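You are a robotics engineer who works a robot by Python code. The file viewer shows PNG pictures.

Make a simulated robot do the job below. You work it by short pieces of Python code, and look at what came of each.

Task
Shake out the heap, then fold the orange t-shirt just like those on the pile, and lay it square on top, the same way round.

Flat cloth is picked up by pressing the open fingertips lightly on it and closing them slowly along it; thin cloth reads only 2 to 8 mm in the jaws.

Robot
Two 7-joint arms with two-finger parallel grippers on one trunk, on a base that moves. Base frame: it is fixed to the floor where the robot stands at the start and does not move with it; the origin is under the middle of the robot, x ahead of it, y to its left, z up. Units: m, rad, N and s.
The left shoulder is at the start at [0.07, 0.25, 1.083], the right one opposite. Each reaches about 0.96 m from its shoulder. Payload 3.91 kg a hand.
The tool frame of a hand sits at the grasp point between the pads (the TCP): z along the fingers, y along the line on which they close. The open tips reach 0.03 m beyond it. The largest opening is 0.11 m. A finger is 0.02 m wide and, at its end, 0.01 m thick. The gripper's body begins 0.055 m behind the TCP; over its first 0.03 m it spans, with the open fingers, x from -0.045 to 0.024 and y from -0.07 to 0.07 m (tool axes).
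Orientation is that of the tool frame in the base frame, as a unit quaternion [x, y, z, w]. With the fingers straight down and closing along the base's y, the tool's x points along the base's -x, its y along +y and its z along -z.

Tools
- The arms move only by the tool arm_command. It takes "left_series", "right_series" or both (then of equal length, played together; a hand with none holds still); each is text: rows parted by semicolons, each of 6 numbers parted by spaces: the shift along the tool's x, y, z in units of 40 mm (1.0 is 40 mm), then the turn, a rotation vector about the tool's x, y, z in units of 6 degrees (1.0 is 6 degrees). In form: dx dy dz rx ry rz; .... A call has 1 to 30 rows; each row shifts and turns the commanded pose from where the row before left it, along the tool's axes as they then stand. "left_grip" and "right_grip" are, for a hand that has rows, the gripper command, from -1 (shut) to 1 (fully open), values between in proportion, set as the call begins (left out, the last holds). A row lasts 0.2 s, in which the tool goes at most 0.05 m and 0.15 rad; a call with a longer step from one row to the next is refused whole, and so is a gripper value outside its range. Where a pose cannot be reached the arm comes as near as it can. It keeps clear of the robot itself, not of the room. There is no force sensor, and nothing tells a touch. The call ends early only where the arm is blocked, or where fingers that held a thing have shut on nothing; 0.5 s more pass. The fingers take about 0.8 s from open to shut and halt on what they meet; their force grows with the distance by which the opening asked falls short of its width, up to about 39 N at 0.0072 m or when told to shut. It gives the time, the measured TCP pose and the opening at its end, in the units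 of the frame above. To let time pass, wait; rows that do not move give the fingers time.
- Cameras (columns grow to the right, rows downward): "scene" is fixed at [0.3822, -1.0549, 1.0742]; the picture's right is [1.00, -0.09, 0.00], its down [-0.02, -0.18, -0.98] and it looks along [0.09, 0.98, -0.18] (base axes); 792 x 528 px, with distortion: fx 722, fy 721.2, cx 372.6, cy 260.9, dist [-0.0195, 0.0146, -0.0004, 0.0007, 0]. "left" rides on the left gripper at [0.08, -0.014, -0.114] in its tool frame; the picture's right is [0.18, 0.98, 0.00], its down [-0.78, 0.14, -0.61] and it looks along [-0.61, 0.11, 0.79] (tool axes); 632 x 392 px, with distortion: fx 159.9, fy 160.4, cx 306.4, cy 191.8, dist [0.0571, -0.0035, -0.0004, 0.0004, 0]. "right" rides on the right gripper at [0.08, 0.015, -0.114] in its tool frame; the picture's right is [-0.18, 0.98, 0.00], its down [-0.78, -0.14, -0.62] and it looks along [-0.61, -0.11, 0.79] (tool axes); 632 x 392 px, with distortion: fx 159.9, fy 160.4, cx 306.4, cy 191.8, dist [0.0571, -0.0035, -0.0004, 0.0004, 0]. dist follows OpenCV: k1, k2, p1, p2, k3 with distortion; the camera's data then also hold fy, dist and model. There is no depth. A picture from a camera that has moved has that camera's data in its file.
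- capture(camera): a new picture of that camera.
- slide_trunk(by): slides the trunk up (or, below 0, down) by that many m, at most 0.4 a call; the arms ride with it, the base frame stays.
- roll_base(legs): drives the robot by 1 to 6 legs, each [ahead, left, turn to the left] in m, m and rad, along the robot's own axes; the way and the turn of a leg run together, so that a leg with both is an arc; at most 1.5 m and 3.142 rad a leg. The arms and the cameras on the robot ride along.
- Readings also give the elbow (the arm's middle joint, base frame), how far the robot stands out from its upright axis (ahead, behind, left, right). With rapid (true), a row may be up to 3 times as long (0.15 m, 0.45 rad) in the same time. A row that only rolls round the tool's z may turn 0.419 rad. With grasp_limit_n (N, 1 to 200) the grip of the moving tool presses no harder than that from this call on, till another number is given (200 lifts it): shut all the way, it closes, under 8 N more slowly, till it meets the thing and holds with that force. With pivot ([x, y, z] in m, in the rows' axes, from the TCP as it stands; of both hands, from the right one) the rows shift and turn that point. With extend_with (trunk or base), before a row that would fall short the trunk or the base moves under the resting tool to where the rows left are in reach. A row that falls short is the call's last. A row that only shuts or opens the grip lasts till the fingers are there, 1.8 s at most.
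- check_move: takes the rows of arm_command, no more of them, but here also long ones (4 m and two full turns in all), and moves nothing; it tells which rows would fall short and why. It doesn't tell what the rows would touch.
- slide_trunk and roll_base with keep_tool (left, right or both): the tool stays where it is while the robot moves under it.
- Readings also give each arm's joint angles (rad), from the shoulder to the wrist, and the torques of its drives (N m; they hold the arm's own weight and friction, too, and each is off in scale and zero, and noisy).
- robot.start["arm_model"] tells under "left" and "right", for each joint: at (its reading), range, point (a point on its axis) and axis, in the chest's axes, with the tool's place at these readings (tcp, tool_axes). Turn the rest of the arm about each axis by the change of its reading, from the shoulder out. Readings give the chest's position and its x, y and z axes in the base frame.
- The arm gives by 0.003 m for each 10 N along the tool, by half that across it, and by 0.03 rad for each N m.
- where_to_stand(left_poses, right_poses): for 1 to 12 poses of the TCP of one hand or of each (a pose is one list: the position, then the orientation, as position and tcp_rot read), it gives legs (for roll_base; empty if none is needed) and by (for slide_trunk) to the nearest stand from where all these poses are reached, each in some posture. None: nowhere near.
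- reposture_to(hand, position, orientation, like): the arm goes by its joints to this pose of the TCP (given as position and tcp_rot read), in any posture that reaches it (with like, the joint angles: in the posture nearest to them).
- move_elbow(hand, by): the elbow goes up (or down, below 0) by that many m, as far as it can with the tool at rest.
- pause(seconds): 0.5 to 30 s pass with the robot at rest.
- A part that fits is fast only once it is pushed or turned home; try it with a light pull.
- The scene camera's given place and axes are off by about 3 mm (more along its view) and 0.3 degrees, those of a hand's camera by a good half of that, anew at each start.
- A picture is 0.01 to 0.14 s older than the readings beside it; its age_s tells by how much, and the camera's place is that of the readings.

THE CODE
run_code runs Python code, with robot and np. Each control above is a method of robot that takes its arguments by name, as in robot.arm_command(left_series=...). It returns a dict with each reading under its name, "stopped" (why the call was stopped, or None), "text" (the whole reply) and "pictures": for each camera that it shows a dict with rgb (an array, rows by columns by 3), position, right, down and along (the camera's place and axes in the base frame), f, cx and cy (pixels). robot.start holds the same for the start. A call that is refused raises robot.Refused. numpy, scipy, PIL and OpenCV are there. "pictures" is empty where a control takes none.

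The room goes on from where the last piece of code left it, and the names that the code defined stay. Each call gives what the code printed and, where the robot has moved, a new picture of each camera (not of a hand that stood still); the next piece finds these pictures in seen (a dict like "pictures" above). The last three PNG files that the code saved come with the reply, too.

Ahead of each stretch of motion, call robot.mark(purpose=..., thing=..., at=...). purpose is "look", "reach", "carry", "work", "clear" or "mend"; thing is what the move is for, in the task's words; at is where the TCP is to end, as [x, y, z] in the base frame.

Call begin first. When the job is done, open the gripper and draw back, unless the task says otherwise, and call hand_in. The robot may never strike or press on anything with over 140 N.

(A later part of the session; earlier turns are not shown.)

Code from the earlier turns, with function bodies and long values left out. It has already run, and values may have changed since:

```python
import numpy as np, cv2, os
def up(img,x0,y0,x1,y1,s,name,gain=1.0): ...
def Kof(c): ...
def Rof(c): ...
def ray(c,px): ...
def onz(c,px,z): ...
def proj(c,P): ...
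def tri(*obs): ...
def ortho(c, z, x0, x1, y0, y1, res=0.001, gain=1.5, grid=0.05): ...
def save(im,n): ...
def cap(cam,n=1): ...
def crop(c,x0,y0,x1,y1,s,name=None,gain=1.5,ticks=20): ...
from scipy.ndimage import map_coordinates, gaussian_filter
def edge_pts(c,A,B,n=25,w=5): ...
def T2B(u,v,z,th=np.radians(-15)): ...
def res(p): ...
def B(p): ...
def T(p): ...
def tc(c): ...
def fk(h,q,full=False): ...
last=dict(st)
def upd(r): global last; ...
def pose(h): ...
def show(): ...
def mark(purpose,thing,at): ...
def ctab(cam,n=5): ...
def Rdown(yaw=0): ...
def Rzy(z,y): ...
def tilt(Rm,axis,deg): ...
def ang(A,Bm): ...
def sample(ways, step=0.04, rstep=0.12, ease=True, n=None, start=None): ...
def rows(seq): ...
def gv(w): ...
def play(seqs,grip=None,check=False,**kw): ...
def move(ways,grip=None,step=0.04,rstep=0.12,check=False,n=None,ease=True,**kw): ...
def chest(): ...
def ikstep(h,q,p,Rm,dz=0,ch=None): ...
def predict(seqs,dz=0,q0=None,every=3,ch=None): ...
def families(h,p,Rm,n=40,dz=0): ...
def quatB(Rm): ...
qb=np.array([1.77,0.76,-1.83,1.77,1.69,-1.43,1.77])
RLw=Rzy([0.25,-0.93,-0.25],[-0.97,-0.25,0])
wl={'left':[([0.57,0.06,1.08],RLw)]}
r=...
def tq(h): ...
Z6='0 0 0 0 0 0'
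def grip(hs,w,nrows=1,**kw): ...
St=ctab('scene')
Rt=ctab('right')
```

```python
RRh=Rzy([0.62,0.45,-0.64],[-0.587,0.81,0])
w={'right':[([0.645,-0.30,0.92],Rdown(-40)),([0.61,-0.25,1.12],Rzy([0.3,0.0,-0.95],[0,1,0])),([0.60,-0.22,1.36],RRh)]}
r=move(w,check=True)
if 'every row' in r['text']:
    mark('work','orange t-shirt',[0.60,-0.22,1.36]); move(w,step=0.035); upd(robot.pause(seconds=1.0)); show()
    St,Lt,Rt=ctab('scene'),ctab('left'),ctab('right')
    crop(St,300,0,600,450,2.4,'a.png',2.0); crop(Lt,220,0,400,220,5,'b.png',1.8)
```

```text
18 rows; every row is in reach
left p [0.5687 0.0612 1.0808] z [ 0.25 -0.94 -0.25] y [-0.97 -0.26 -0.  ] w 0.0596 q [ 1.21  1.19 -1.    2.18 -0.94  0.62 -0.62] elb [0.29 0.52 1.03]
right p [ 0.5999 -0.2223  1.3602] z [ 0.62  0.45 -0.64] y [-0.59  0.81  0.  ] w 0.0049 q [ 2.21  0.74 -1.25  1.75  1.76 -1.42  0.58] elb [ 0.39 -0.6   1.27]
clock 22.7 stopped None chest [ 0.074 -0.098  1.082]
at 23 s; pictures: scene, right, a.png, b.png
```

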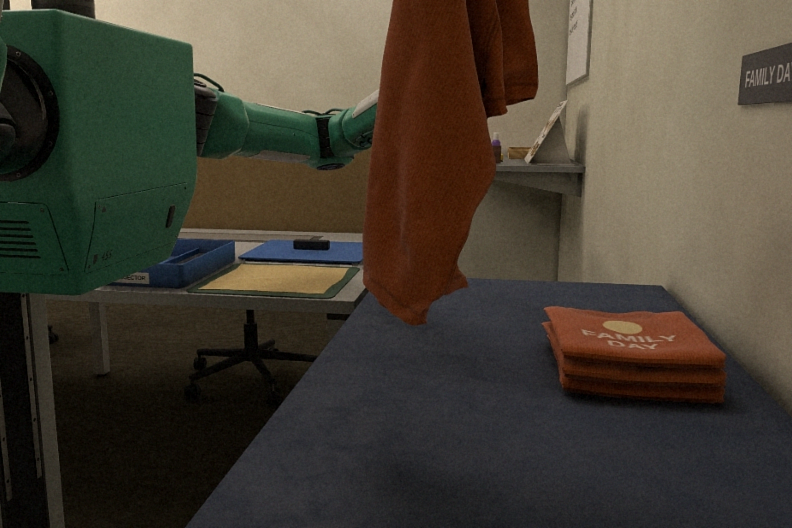

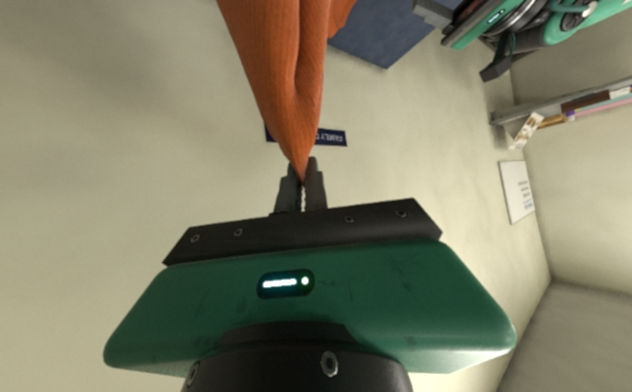

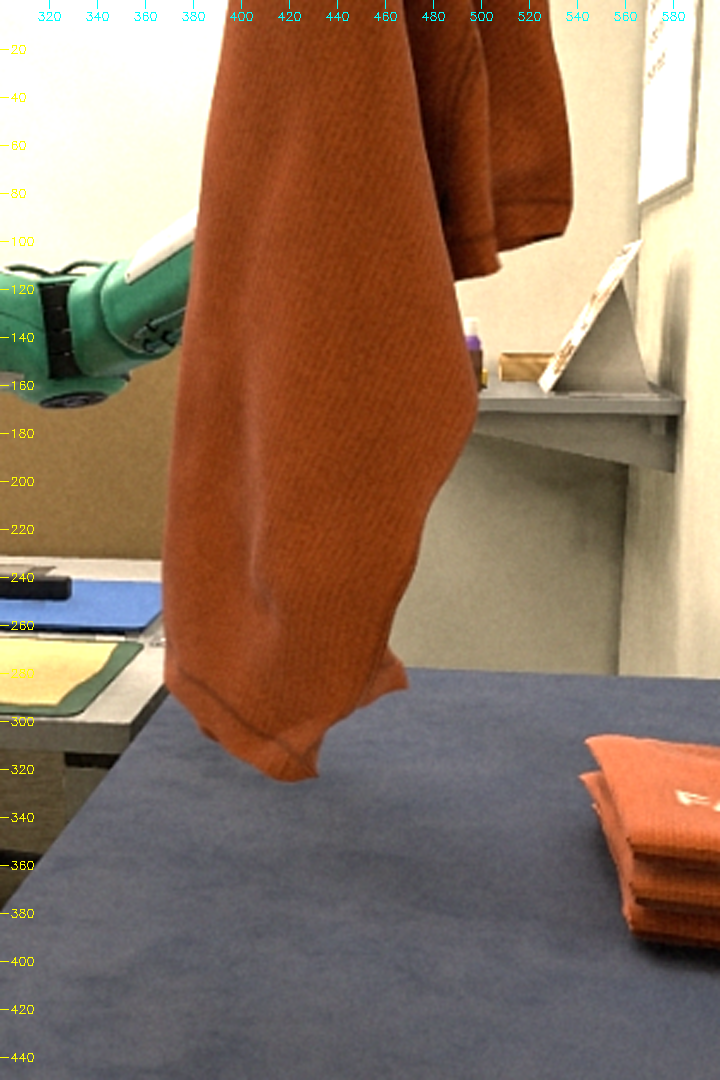

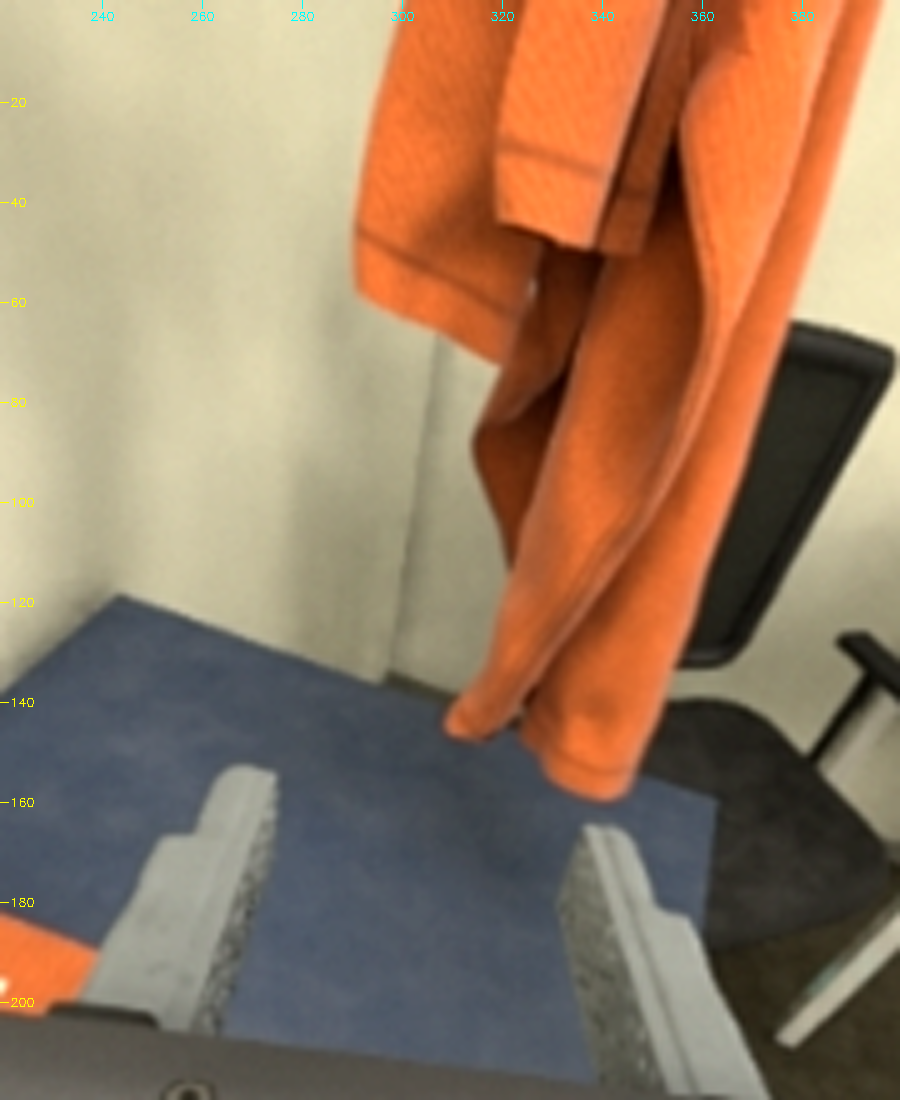

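```python
St=ctab('scene',14); Lt=ctab('left',10); Rt=ctab('right',8)
def enh(c,x0,y0,x1,y1,s,name=None,k=2.5,sig=6,ticks=20):
    img=c['rgb'].astype(np.float32); g=img[...,0]*0.7+img[...,1]*0.3+3
    lg=np.log(g); hp=lg-gaussian_filter(lg,sig)
    out=img/ (gaussian_filter(g,15)[...,None]**0.6)*(150/ (110**0.4))*np.exp(np.clip(hp,-.25,.25)*k)[...,None]
    return crop(np.clip(out,0,255).astype(np.uint8),x0,y0,x1,y1,s,name,1.0,ticks)
enh(St,350,170,510,335,6,'a.png'); enh(St,380,0,550,170,6,'b.png'); enh(Lt,280,0,400,170,6,'c.png',k=1.5,sig=4,ticks=10)
```

```text
at 23 s; pictures: a.png, b.png, c.png
```

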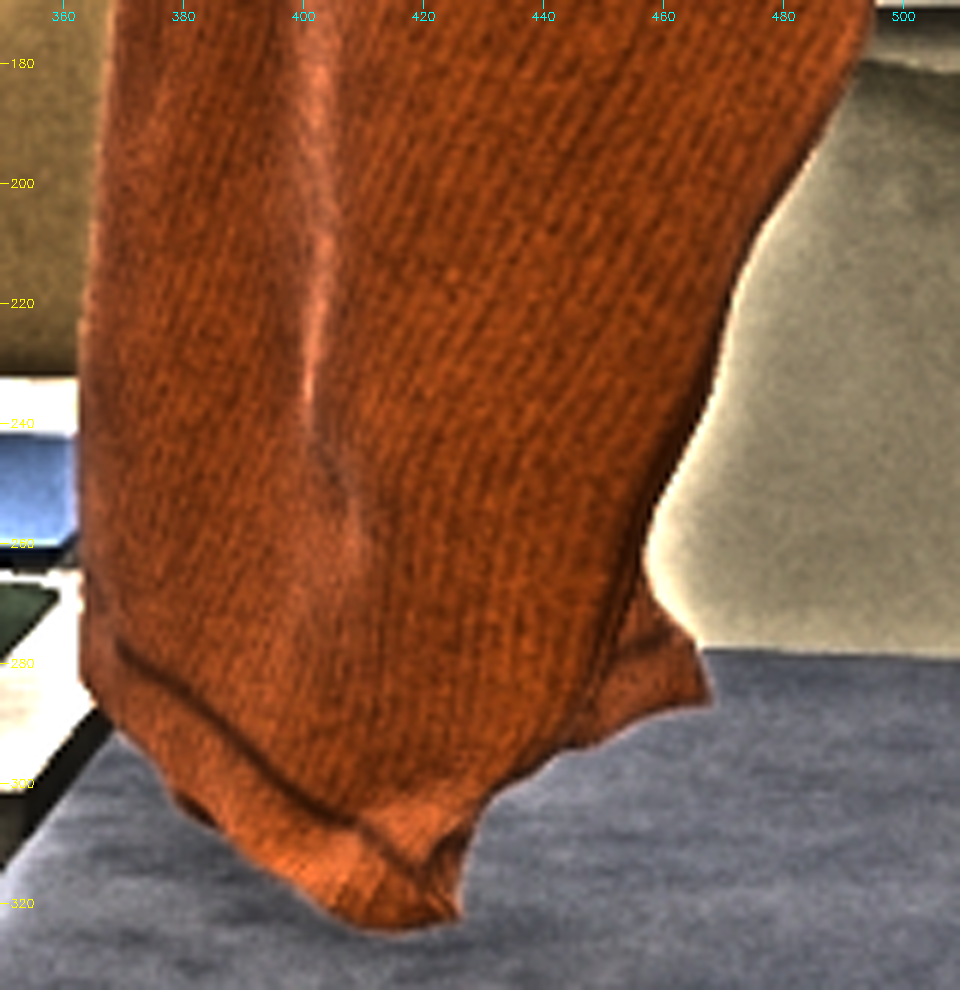

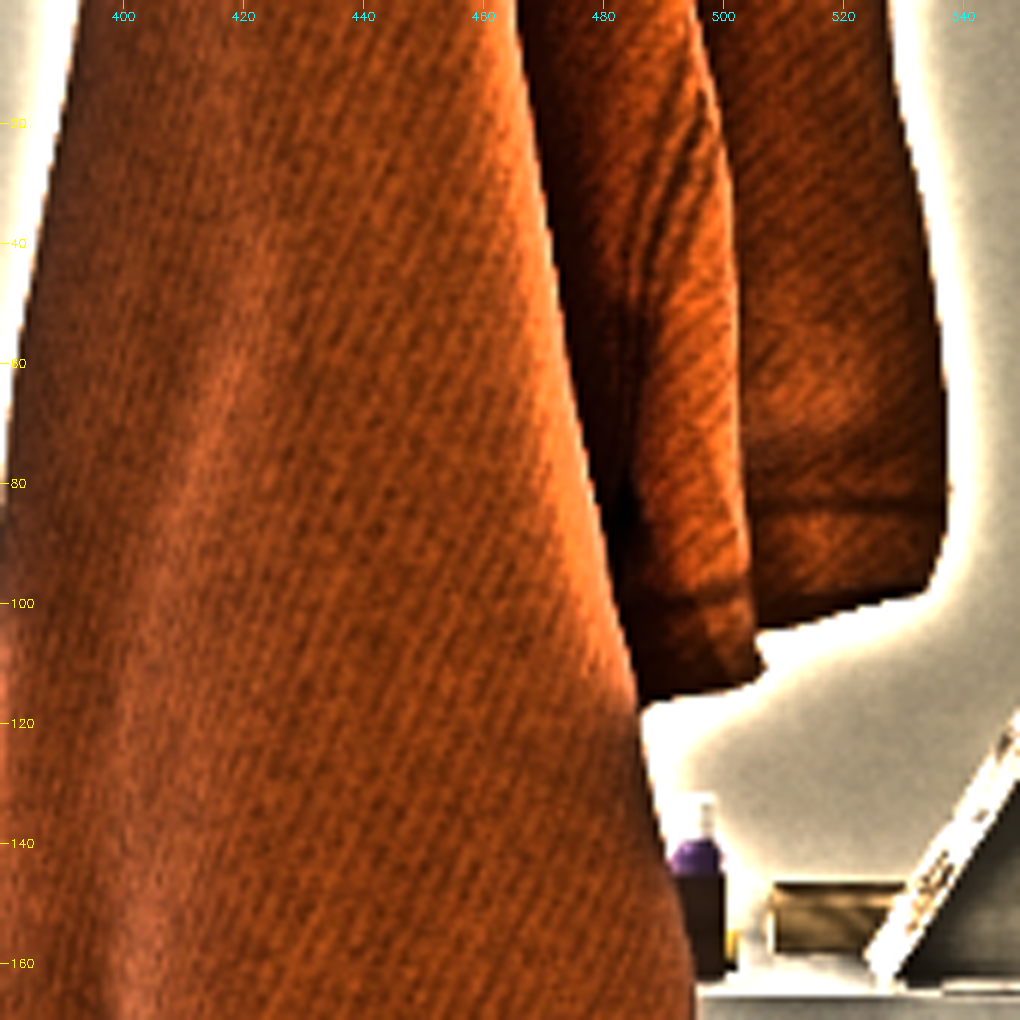

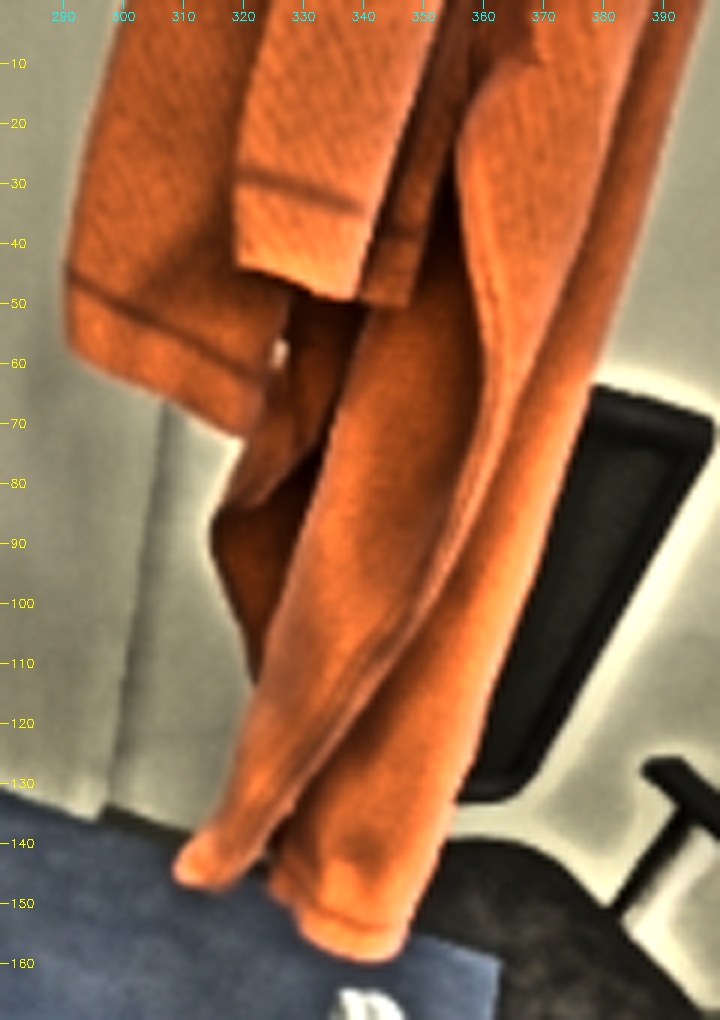

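```python
enh(Rt,200,0,380,200,5,'a.png',k=1.5,sig=4,ticks=10)
print('sleeve A outer cuff',tri((St,(535,98)),(Lt,(291,58))))
print('sleeve A line',tri((St,(537,85)),(Lt,(290.5,45))))
for a in [(506,112),(487,117)]:
  for b in [(319,43),(339,49),(347,50),(320,72)]: print(a,b,tri((St,a),(Lt,b)))
print('hem pt',tri((St,(468,287)),(Lt,(309,145))))
print('hem pt2',tri((St,(426,322)),(Lt,(329,153))),tri((St,(426,322)),(Lt,(324,146))))
print('bulge',tri((St,(495,170)),(Lt,(314,88))))
print(Lt['position'],St['position'],Rt['position'])
crop(Lt,200,0,460,180,4,'b.png',1.5,10)
```

```text
sleeve A outer cuff (array([ 0.6737, -0.1719,  1.0994]), [0.0015, 0.0015])
sleeve A line (array([ 0.6758, -0.1734,  1.113 ]), [0.0001, 0.0001])
(506, 112) (319, 43) (array([ 0.6533, -0.304 ,  1.0929]), [0.0101, 0.0101])
(506, 112) (339, 49) (array([ 0.6407, -0.4607,  1.0774]), [0.0083, 0.0083])
(506, 112) (347, 50) (array([ 0.6318, -0.5171,  1.0732]), [0.0176, 0.0176])
(506, 112) (320, 72) (array([ 0.6394, -0.2318,  1.0809]), [0.0093, 0.0093])
(487, 117) (319, 43) (array([ 0.6424, -0.2776,  1.0935]), [0.0167, 0.0167])
(487, 117) (339, 49) (array([ 0.6332, -0.4362,  1.0783]), [0.0025, 0.0025])
(487, 117) (347, 50) (array([ 0.6251, -0.4848,  1.075 ]), [0.0123, 0.0123])
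(487, 117) (320, 72) (array([ 0.6288, -0.2125,  1.0815]), [0.0007, 0.0007])
hem pt (array([ 0.6176, -0.2164,  0.9178]), [0.0019, 0.0019])
hem pt2 (array([ 0.5693, -0.2485,  0.8894]), [0.0089, 0.0089]) (array([ 0.5812, -0.2685,  0.8942]), [0.0009, 0.0009])
bulge (array([ 0.6411, -0.2579,  1.0358]), [0.0023, 0.0023])
[0.5594941  0.15211059 1.1859    ] [ 0.64841033 -0.91567182  1.0742    ] [ 0.48048631 -0.29155733  1.3716    ]
at 23 s; pictures: a.png, b.png
```

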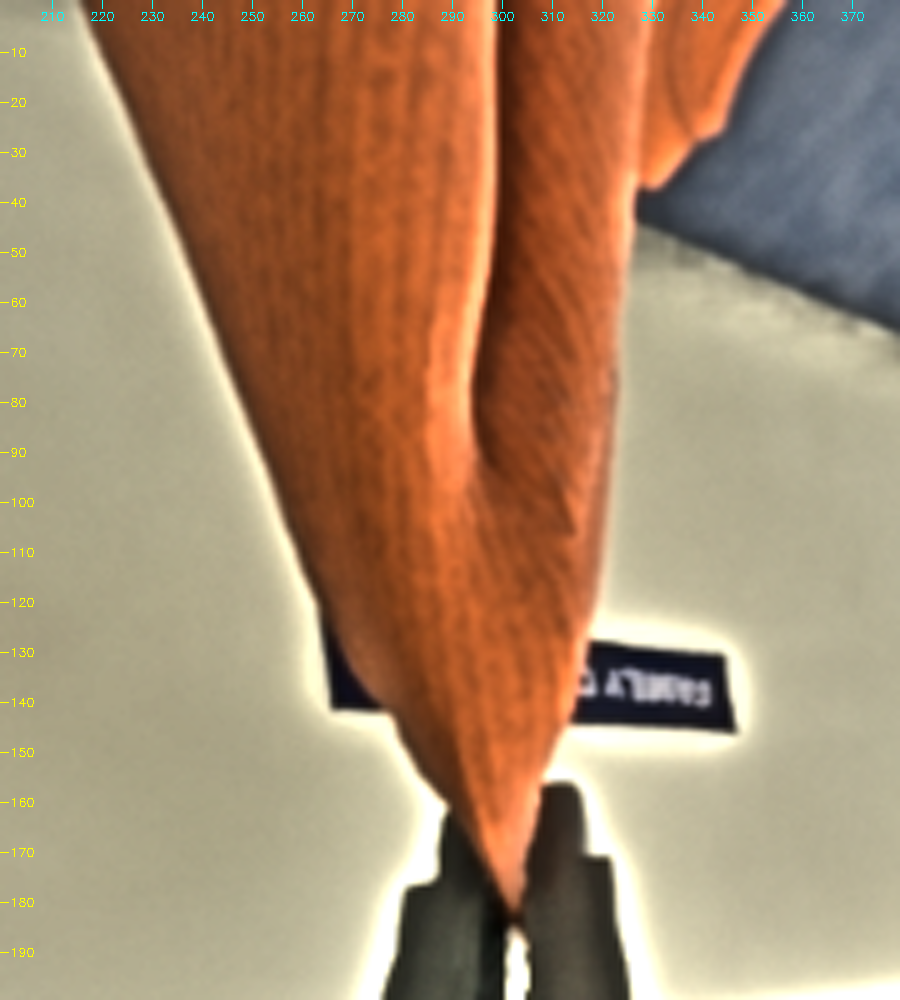

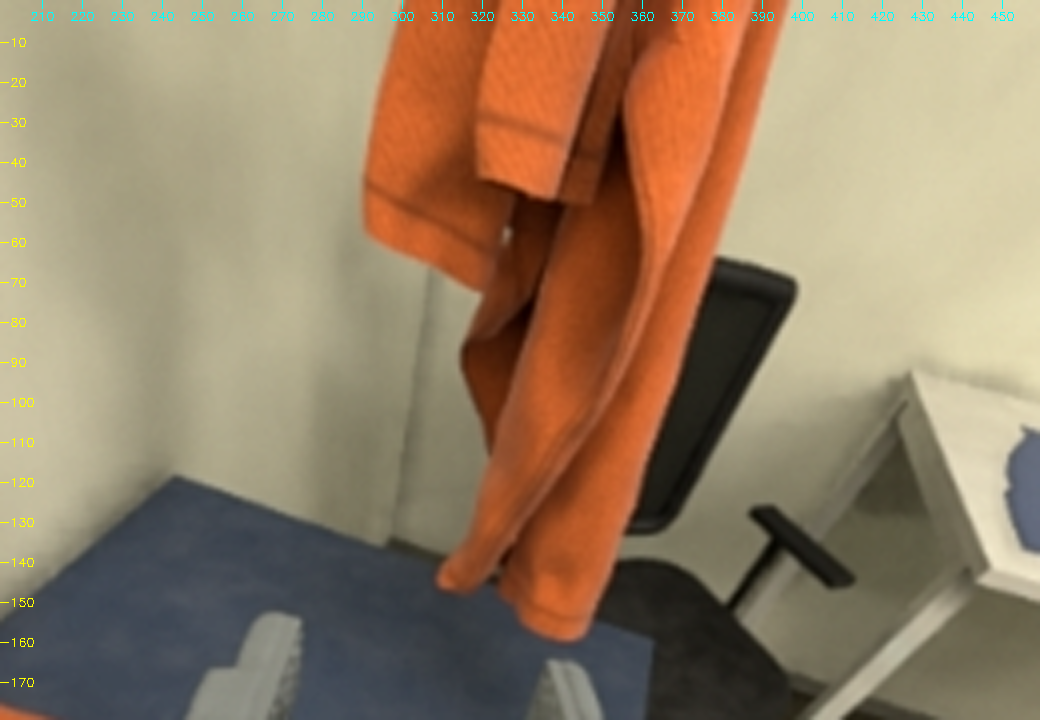

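```python
def Rh(az,pitch=0,camup=True):  # fingers along azimuth az, pitched down by pitch; closing level
    a=np.radians(az);p=np.radians(pitch); z=[np.cos(a)*np.cos(p),np.sin(a)*np.cos(p),-np.sin(p)]
    y=np.array([np.sin(a),-np.cos(a),0])*(1 if camup else -1); return Rzy(z,y)
print(Rh(-75,15).round(2),pose('left')[1].round(2))
print('B',tri((Lt,(319,43)),(Rt,(330,37))),tri((Lt,(339,49)),(Rt,(344,26))))
print('edge',tri((St,(530,20)),(Lt,(299,3))))
S1,L1,R1=St,Lt,Rt
w={'left':[([0.68,0.0,1.15],Rh(-105,5)),([0.735,-0.095,1.195],Rh(-130,0))]}
r=move(w,check=True)
if 'every row' in r['text']:
    mark('reach','shoulder of the orange t-shirt',[0.735,-0.095,1.195]); move(w); show()
    St,Lt=ctab('scene'),ctab('left',8)
    enh(Lt,210,0,410,220,5,'a.png',k=1.0,sig=4,ticks=10)
```

```text
[[ 0.07 -0.97  0.25]
 [-0.25 -0.26 -0.93]
 [ 0.97  0.   -0.26]] [[ 0.06 -0.97  0.25]
 [-0.24 -0.26 -0.94]
 [ 0.97 -0.   -0.25]]
B (array([ 0.6327, -0.126 ,  1.1436]), [0.0155, 0.0155]) (array([ 0.6083, -0.1189,  1.1464]), [0.0191, 0.0191])
edge (array([ 0.6677, -0.1789,  1.1644]), [0.0093, 0.0093])
10 rows; every row is in reach
left p [ 0.7352 -0.0959  1.1939] z [-0.64 -0.77  0.  ] y [-0.77  0.64  0.  ] w 0.0596 q [ 1.5   0.14 -0.9   0.76 -0.48  1.77 -1.18] elb [0.54 0.2  1.07]
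right p [ 0.5994 -0.2235  1.3603] z [ 0.62  0.46 -0.64] y [-0.59  0.81  0.  ] w 0.0049 q [ 2.21  0.74 -1.25  1.76  1.76 -1.42  0.58] elb [ 0.39 -0.6   1.27]
clock 25.9 stopped None chest [ 0.075 -0.099  1.082]
at 27 s; pictures: scene, left, a.png
```

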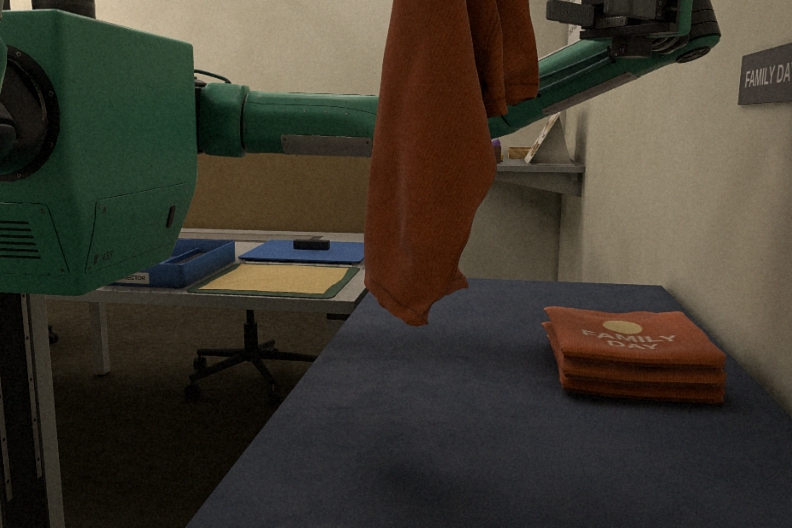

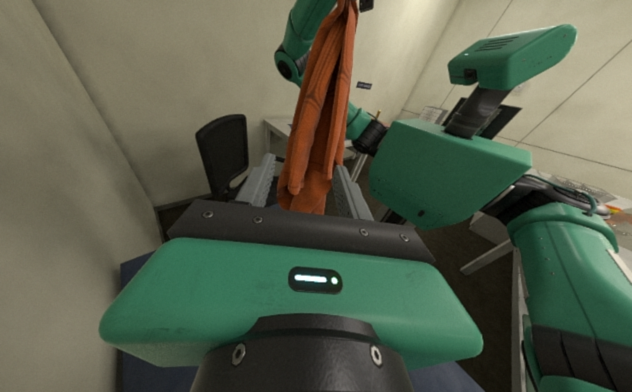

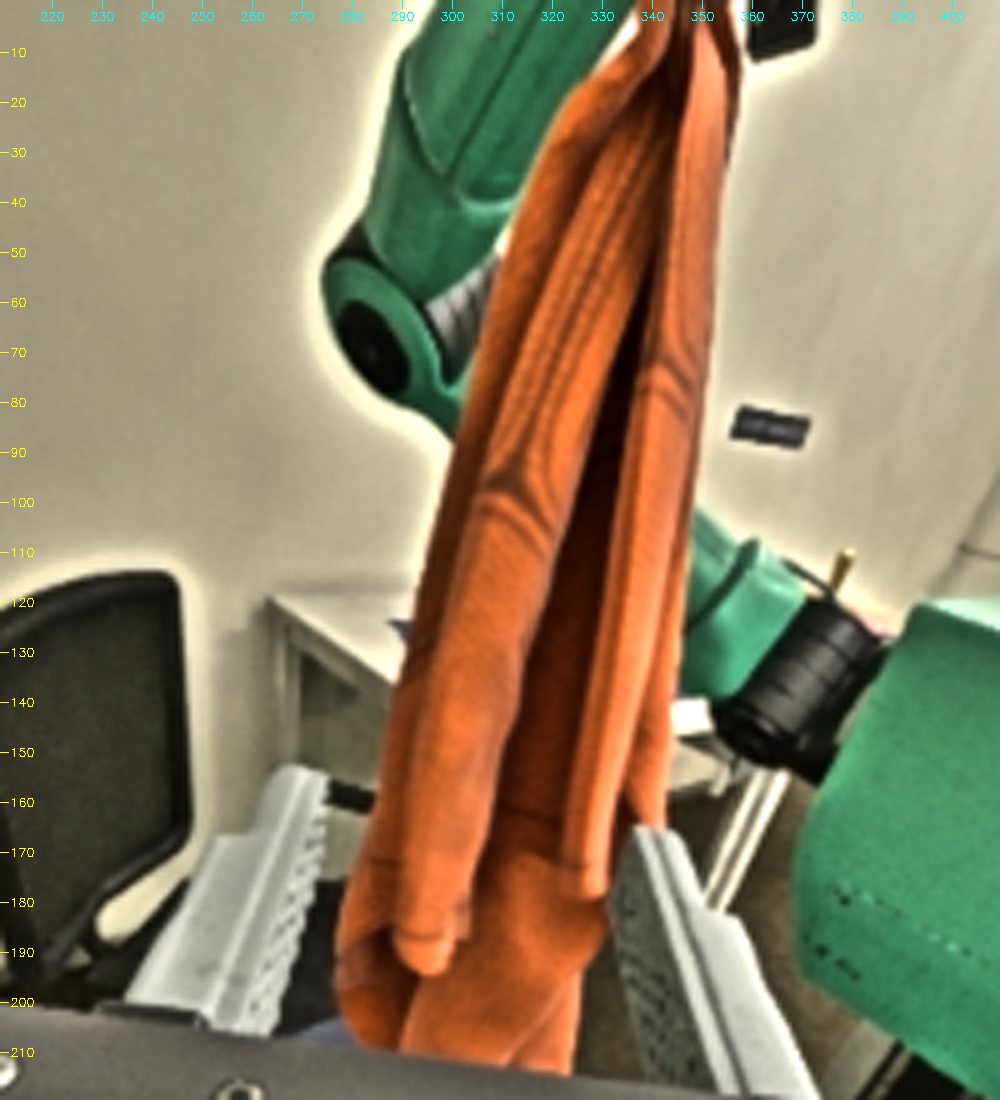

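```python
print('cuffA',tri((St,(535,98)),(Lt,(295.5,193)),(L1,(291,58))))
print('cuffA line',tri((St,(537,85)),(Lt,(296,187.5)),(L1,(290.5,45))))
print('cuffB',tri((Lt,(326,178)),(L1,(319,43))),tri((Lt,(326,178)),(L1,(339,49))))
def alongray(c,px,others,ds):
    o,d=ray(c,px)
    for t in ds:
        P=o+d*t; print(round(t,3),P.round(3),[proj(k,P)[0].round(0) for k in others])
alongray(Lt,(311,96),[St,L1],np.arange(0.17,0.25,0.01))
print(); alongray(Lt,(302,130),[St,L1],np.arange(0.19,0.26,0.01))
print(); alongray(Lt,(341,72),[St,L1,R1],np.arange(0.2,0.28,0.02))
```

```text
cuffA (array([ 0.6733, -0.1744,  1.1001]), [0.0013, 0.0026, 0.0026])
cuffA line (array([ 0.6752, -0.1736,  1.1138]), [0.001, 0.0021, 0.0011])
cuffB (array([ 0.6261, -0.1557,  1.1302]), [0.0018, 0.0018]) (array([ 0.6016, -0.1723,  1.121 ]), [0.0054, 0.0054])
0.17 [ 0.705 -0.142  1.252] [array([572., -59.]), array([ 253., -229.])]
0.18 [ 0.699 -0.149  1.251] [array([566., -59.]), array([ 266., -215.])]
0.19 [ 0.692 -0.156  1.249] [array([559., -59.]), array([ 278., -201.])]
0.2 [ 0.685 -0.164  1.248] [array([552., -59.]), array([ 290., -189.])]
0.21 [ 0.678 -0.171  1.247] [array([545., -59.]), array([ 300., -177.])]
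0.22 [ 0.672 -0.178  1.246] [array([538., -60.]), array([ 310., -166.])]
0.23 [ 0.665 -0.186  1.244] [array([531., -60.]), array([ 319., -156.])]
0.24 [ 0.658 -0.193  1.243] [array([524., -60.]), array([ 327., -147.])]

0.19 [ 0.699 -0.154  1.218] [array([565., -24.]), array([ 270., -114.])]
0.2 [ 0.693 -0.161  1.215] [array([558., -22.]), array([ 279., -103.])]
0.21 [ 0.686 -0.168  1.212] [array([552., -20.]), array([287., -92.])]
0.22 [ 0.68  -0.175  1.209] [array([545., -18.]), array([295., -82.])]
0.23 [ 0.674 -0.182  1.206] [array([539., -16.]), array([302., -73.])]
0.24 [ 0.667 -0.189  1.203] [array([532., -14.]), array([309., -65.])]
0.25 [ 0.661 -0.197  1.2  ] [array([525., -12.]), array([315., -57.])]
0.26 [ 0.654 -0.204  1.197] [array([518., -10.]), array([321., -50.])]

0.2 [ 0.667 -0.147  1.272] [array([533., -80.]), array([ 310., -294.]), array([320., 128.])]
0.22 [ 0.652 -0.16   1.272] [array([517., -83.]), array([ 337., -270.]), array([319., 122.])]
0.24 [ 0.636 -0.173  1.272] [array([501., -86.]), array([ 361., -249.]), array([317., 115.])]
0.26 [ 0.621 -0.186  1.272] [array([485., -89.]), array([ 382., -231.]), array([315., 106.])]
0.28 [ 0.606 -0.199  1.272] [array([467., -92.]), array([ 401., -214.]), array([312.,  94.])]
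at 27 s; pictures: none, as the robot has not moved
```

```python
o,d=ray(Lt,(305.5,124)); E_=o+d*0.243; print(E_)
Rg=Rh(-130,0); pg=E_-Rg[:,2]*0.004
mark('reach','shoulder of the orange t-shirt',pg)
move({'left':[(pg,Rg)]},grip={'left':0.046},step=0.025); show()
St,Lt=ctab('scene'),ctab('left',6)
enh(Lt,210,0,410,220,5,'a.png',k=0.8,sig=4,ticks=10); crop(St,440,0,640,140,5,'b.png',2)
```

```text
[ 0.66117245 -0.19100766  1.21018093]
left p [ 0.6645 -0.1878  1.2102] z [-0.64 -0.77  0.  ] y [-0.77  0.64  0.  ] w 0.0455 q [ 1.46  0.12 -0.93  1.07 -0.48  1.48 -1.09] elb [0.54 0.19 1.05]
right p [ 0.5994 -0.2241  1.3599] z [ 0.62  0.46 -0.64] y [-0.59  0.81  0.  ] w 0.0049 q [ 2.21  0.74 -1.25  1.75  1.76 -1.42  0.58] elb [ 0.39 -0.6   1.27]
clock 29.3 stopped None chest [ 0.075 -0.099  1.081]
at 29 s; pictures: scene, left, a.png, b.png
```

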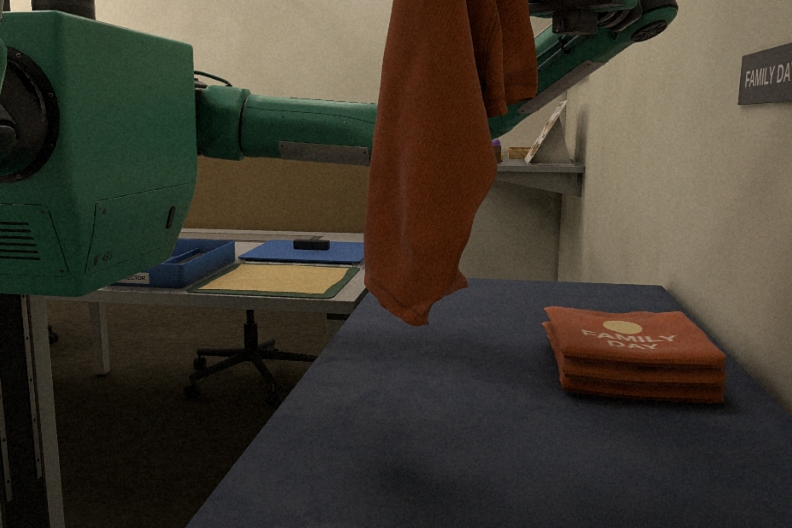

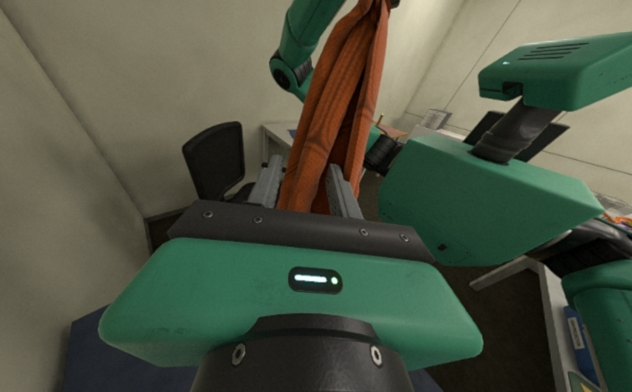

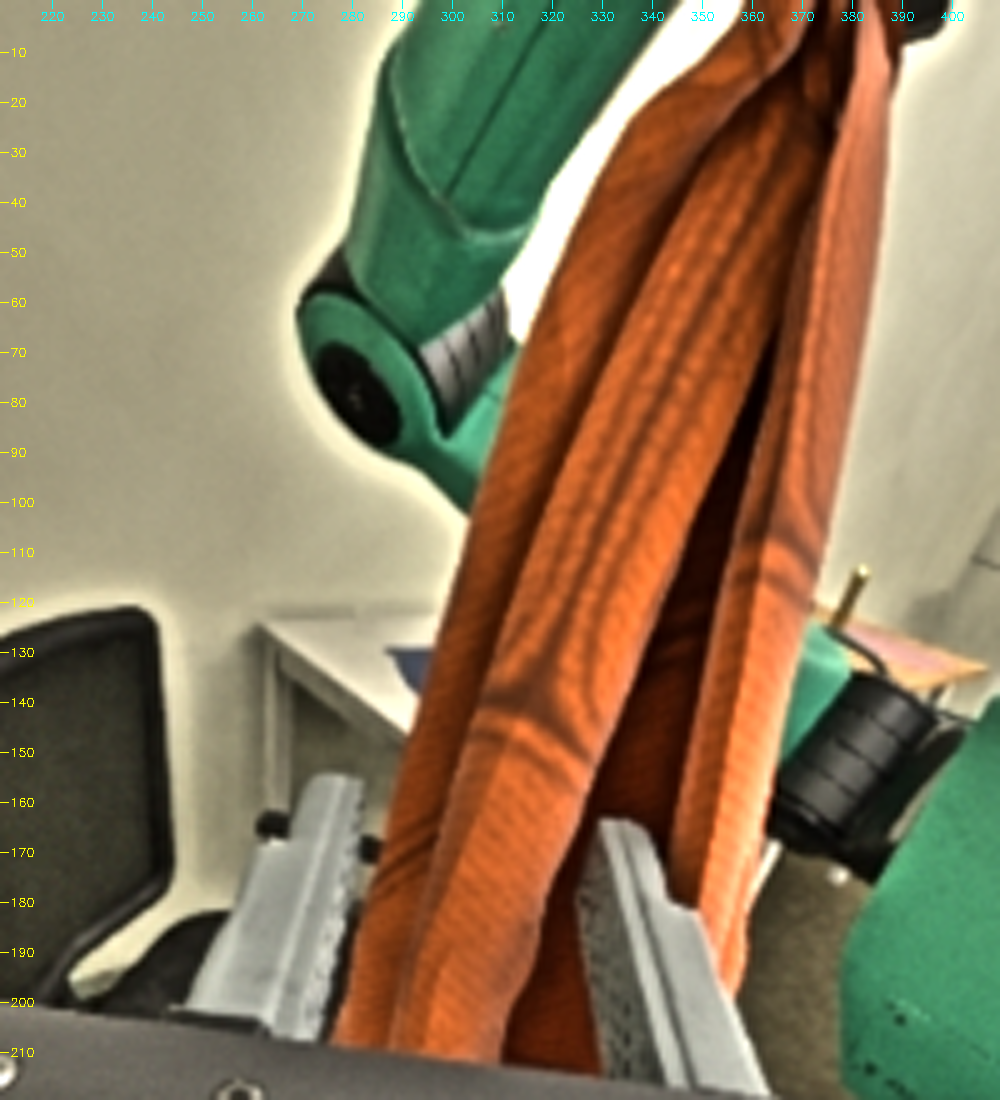

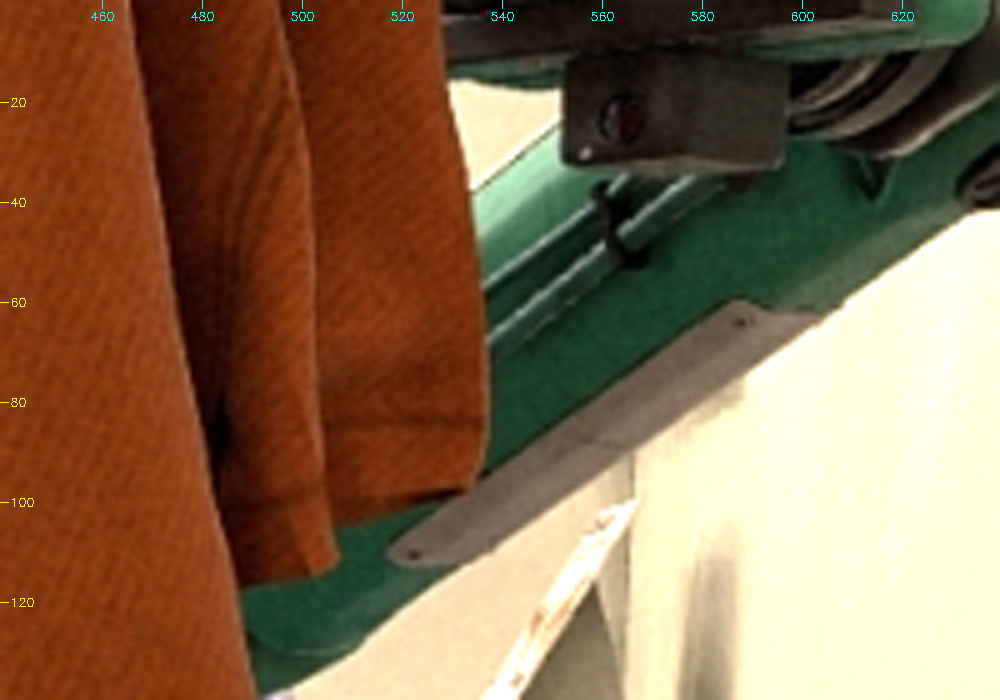

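```python
Lprev=dict(Lt); 
p0=np.array([0.7352,-0.0959,1.1939]); Lprev['position']=Lt['position']-pose('left')[0]+p0
J,e=tri((Lprev,(311,96)),(Lt,(317,139))); print(J,e,(J-pose('left')[0])@pose('left')[1])
print('B junction',tri((Lprev,(341,72)),(Lt,(364,107))))
dep=((J-pose('left')[0])@pose('left')[1])[2]
if dep<0.02:
    grip(['left'],0)
    Lt=ctab('left',4); enh(Lt,210,0,410,220,4,'a.png',k=0.8,sig=4,ticks=10)
```

```text
[ 0.6445 -0.2062  1.2409] [0.0007, 0.0007] [0.03068156 0.00370937 0.02689413]
B junction (array([ 0.62  , -0.1866,  1.2719]), [0.0003, 0.0003])
at 29 s; pictures: none, as the robot has not moved
```

```python
p,Rm=pose('left'); pg=p+Rm[:,2]*0.012+Rm[:,1]*0.003
mark('reach','shoulder of the orange t-shirt',pg)
move({'left':[(pg,Rm)]}); grip(['left'],0); show()
Lt=ctab('left',4); St=ctab('scene',4); enh(Lt,210,0,410,220,4,'a.png',k=0.8,sig=4,ticks=10);crop(St,440,0,640,140,5,'b.png',2)
```

```text
grip [('left', 0.0025)] None 30.7
left p [ 0.6541 -0.1951  1.2105] z [-0.64 -0.77  0.  ] y [-0.77  0.64  0.  ] w 0.0025 q [ 1.46  0.12 -0.94  1.11 -0.49  1.44 -1.08] elb [0.54 0.19 1.05]
right p [ 0.5995 -0.2242  1.3598] z [ 0.62  0.46 -0.64] y [-0.59  0.81  0.  ] w 0.0049 q [ 2.21  0.74 -1.25  1.75  1.76 -1.42  0.58] elb [ 0.39 -0.6   1.27]
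clock 30.7 stopped None chest [ 0.075 -0.1    1.081]
at 31 s; pictures: scene, left, a.png, b.png
```

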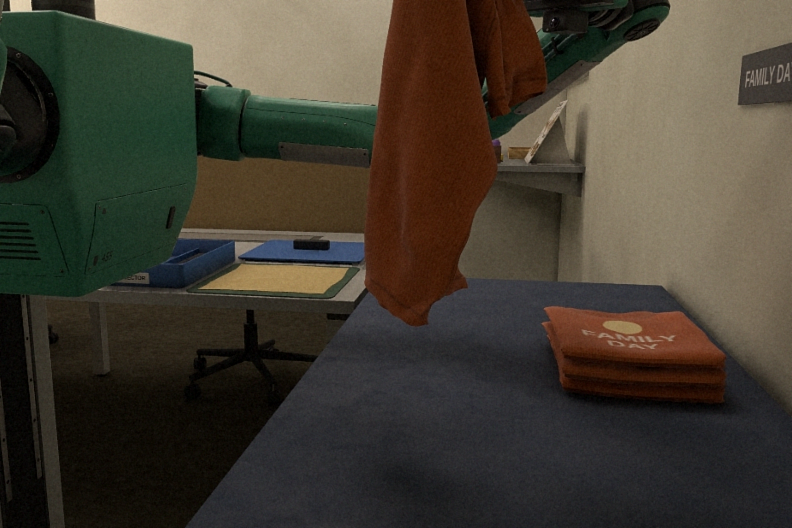

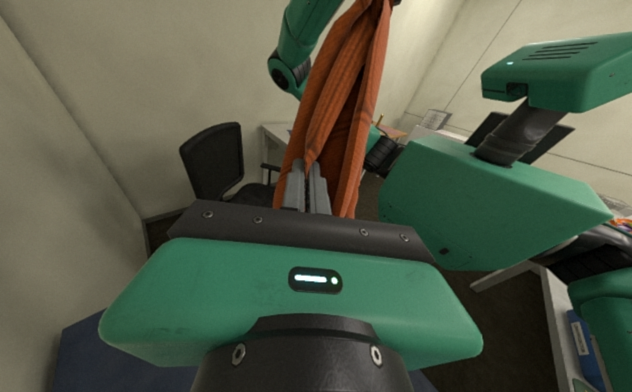

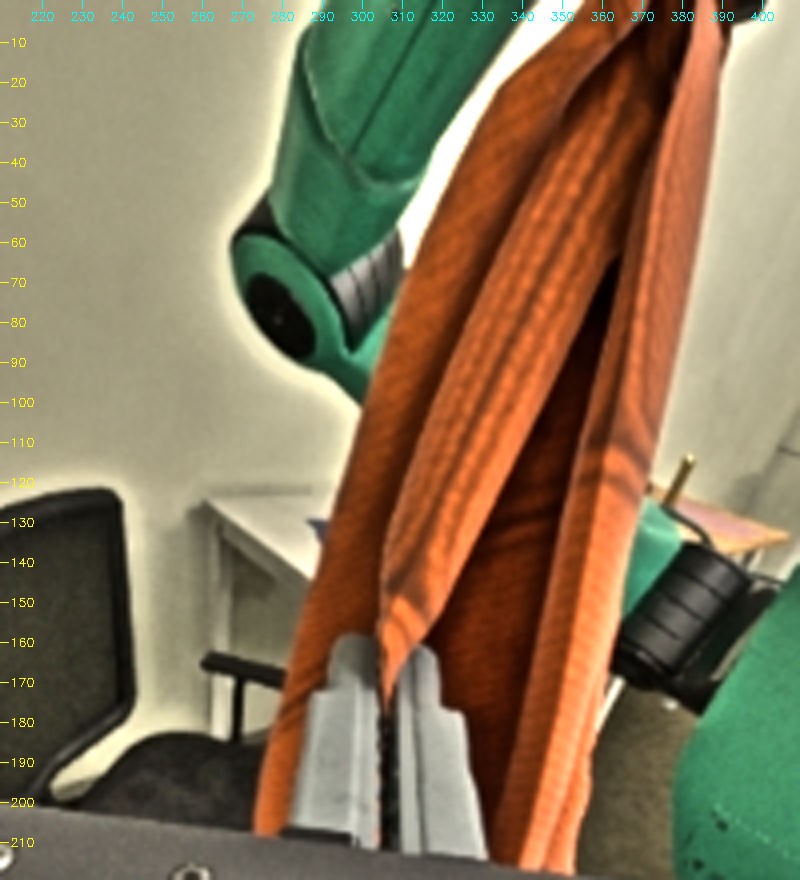

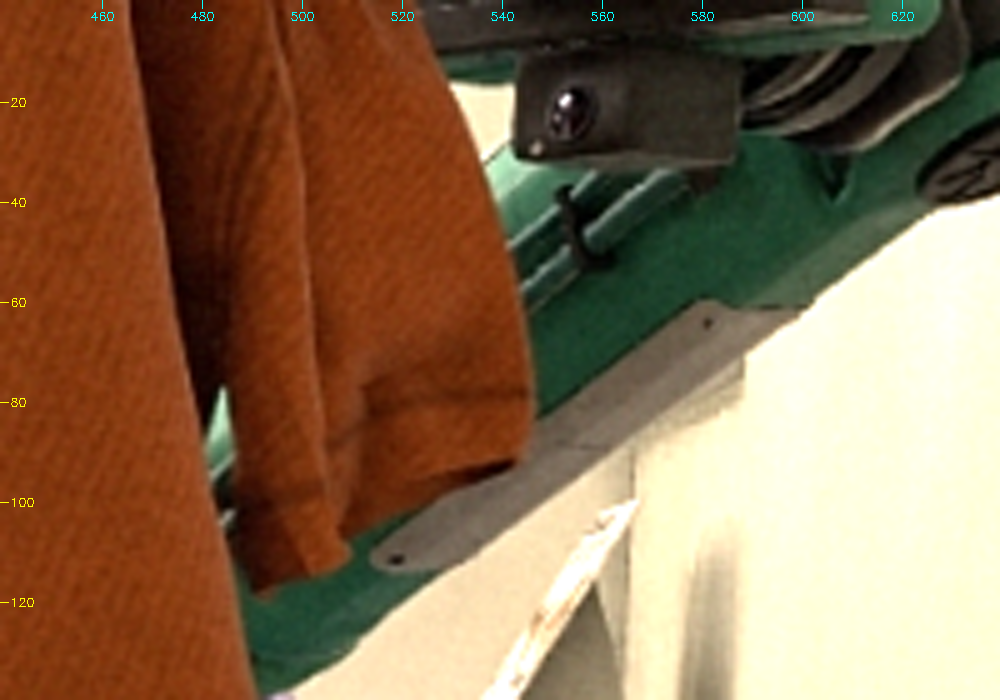

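```python
w={'left':[([0.635,-0.175,1.27],Rh(-125,25)),([0.615,-0.16,1.31],Rh(-120,48))],
   'right':[([0.56,-0.255,1.33],Rh(42,35,False)),([0.555,-0.265,1.26],Rh(48,25,False))]}
s1=sample(w,step=0.03)
for (p,A),(q,Bm) in zip(s1['left'],s1['right']): print(round(np.linalg.norm(p+A[:,2]*.02-q-Bm[:,2]*.02),3),end=' ')
w2={'right':[([0.515,-0.325,1.20],Rh(55,15,False)),([0.51,-0.335,1.02],Rh(60,0,False))]}
s2=sample(w2,start={'right':s1['right'][-1]})
r=play(s1,check=True); r2=play({'right':s1['right']+s2['right'][1:]},check=True)
if 'every row' in r['text'] and 'every row' in r2['text']:
    mark('work','orange t-shirt',[0.615,-0.16,1.31]); play(s1)
    mark('reach','other shoulder of the orange t-shirt',[0.51,-0.335,1.02])
    grip(['right'],0.05); move(w2); upd(robot.pause(seconds=0.8)); show()
    St,Rt,Lt=ctab('scene',8),ctab('right',8),ctab('left',4)
    enh(Rt,190,0,410,220,5,'a.png',k=0.8,sig=4,ticks=10)
```

```text
0.14 0.133 0.121 0.11 0.1 0.092 0.086 0.086 0.093 0.1 9 rows; every row is in reach
17 rows; every row is in reach
grip [('right', 0.0506)] None 35.6
left p [ 0.6148 -0.1601  1.3099] z [-0.33 -0.58 -0.75] y [-0.86  0.5  -0.  ] w 0.0025 q [ 1.97  0.17 -1.17  1.08 -0.78  1.71 -0.83] elb [0.5  0.2  1.25]
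right p [ 0.5095 -0.3347  1.0202] z [ 0.5   0.87 -0.  ] y [-0.87  0.5  -0.  ] w 0.0506 q [ 0.11  0.36  0.4   2.41  1.64 -1.28 -0.48] elb [ 0.2  -0.5   0.72]
clock 40.2 stopped None chest [ 0.074 -0.099  1.083]
at 40 s; pictures: scene, right, left, a.png
```

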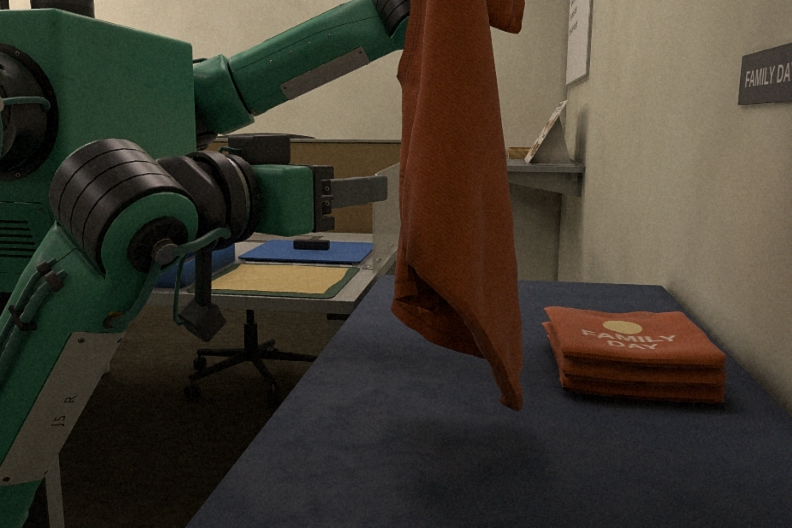

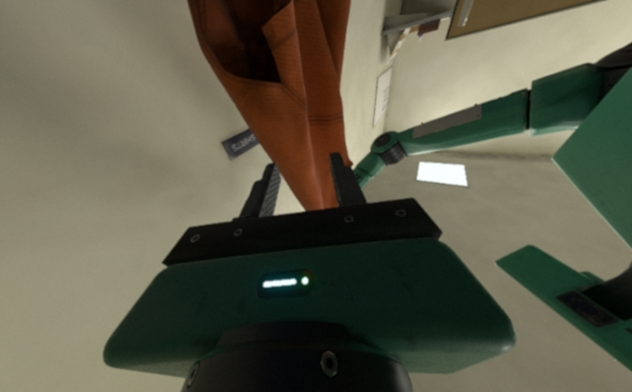

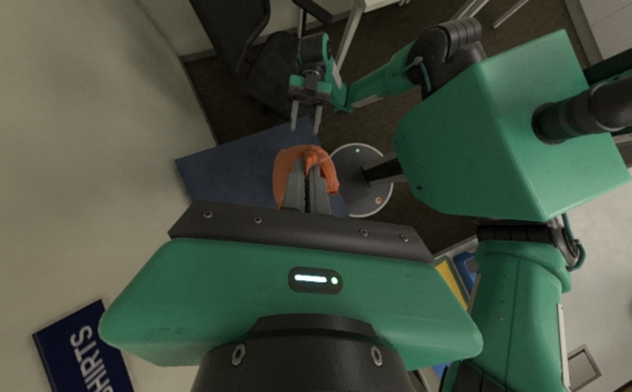

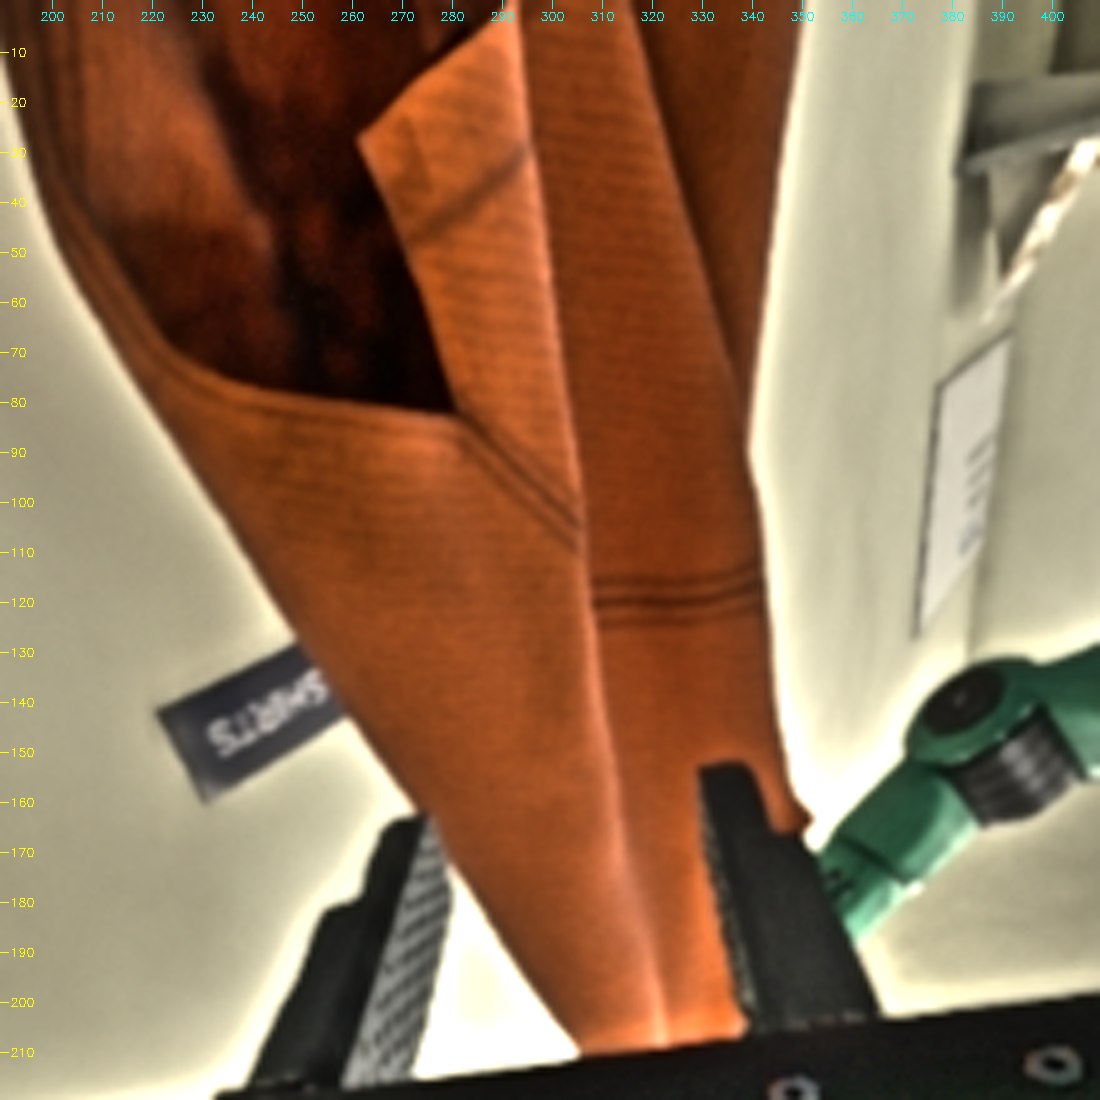

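```python
St=ctab('scene',14); Lt=ctab('left',8)
enh(St,370,0,550,210,5,'a.png',k=1.5); enh(St,370,210,550,420,5,'b.png',k=1.5); enh(Lt,260,125,360,220,9,'c.png',k=0.6,sig=4,ticks=10)
```

```text
at 40 s; pictures: a.png, b.png, c.png
```

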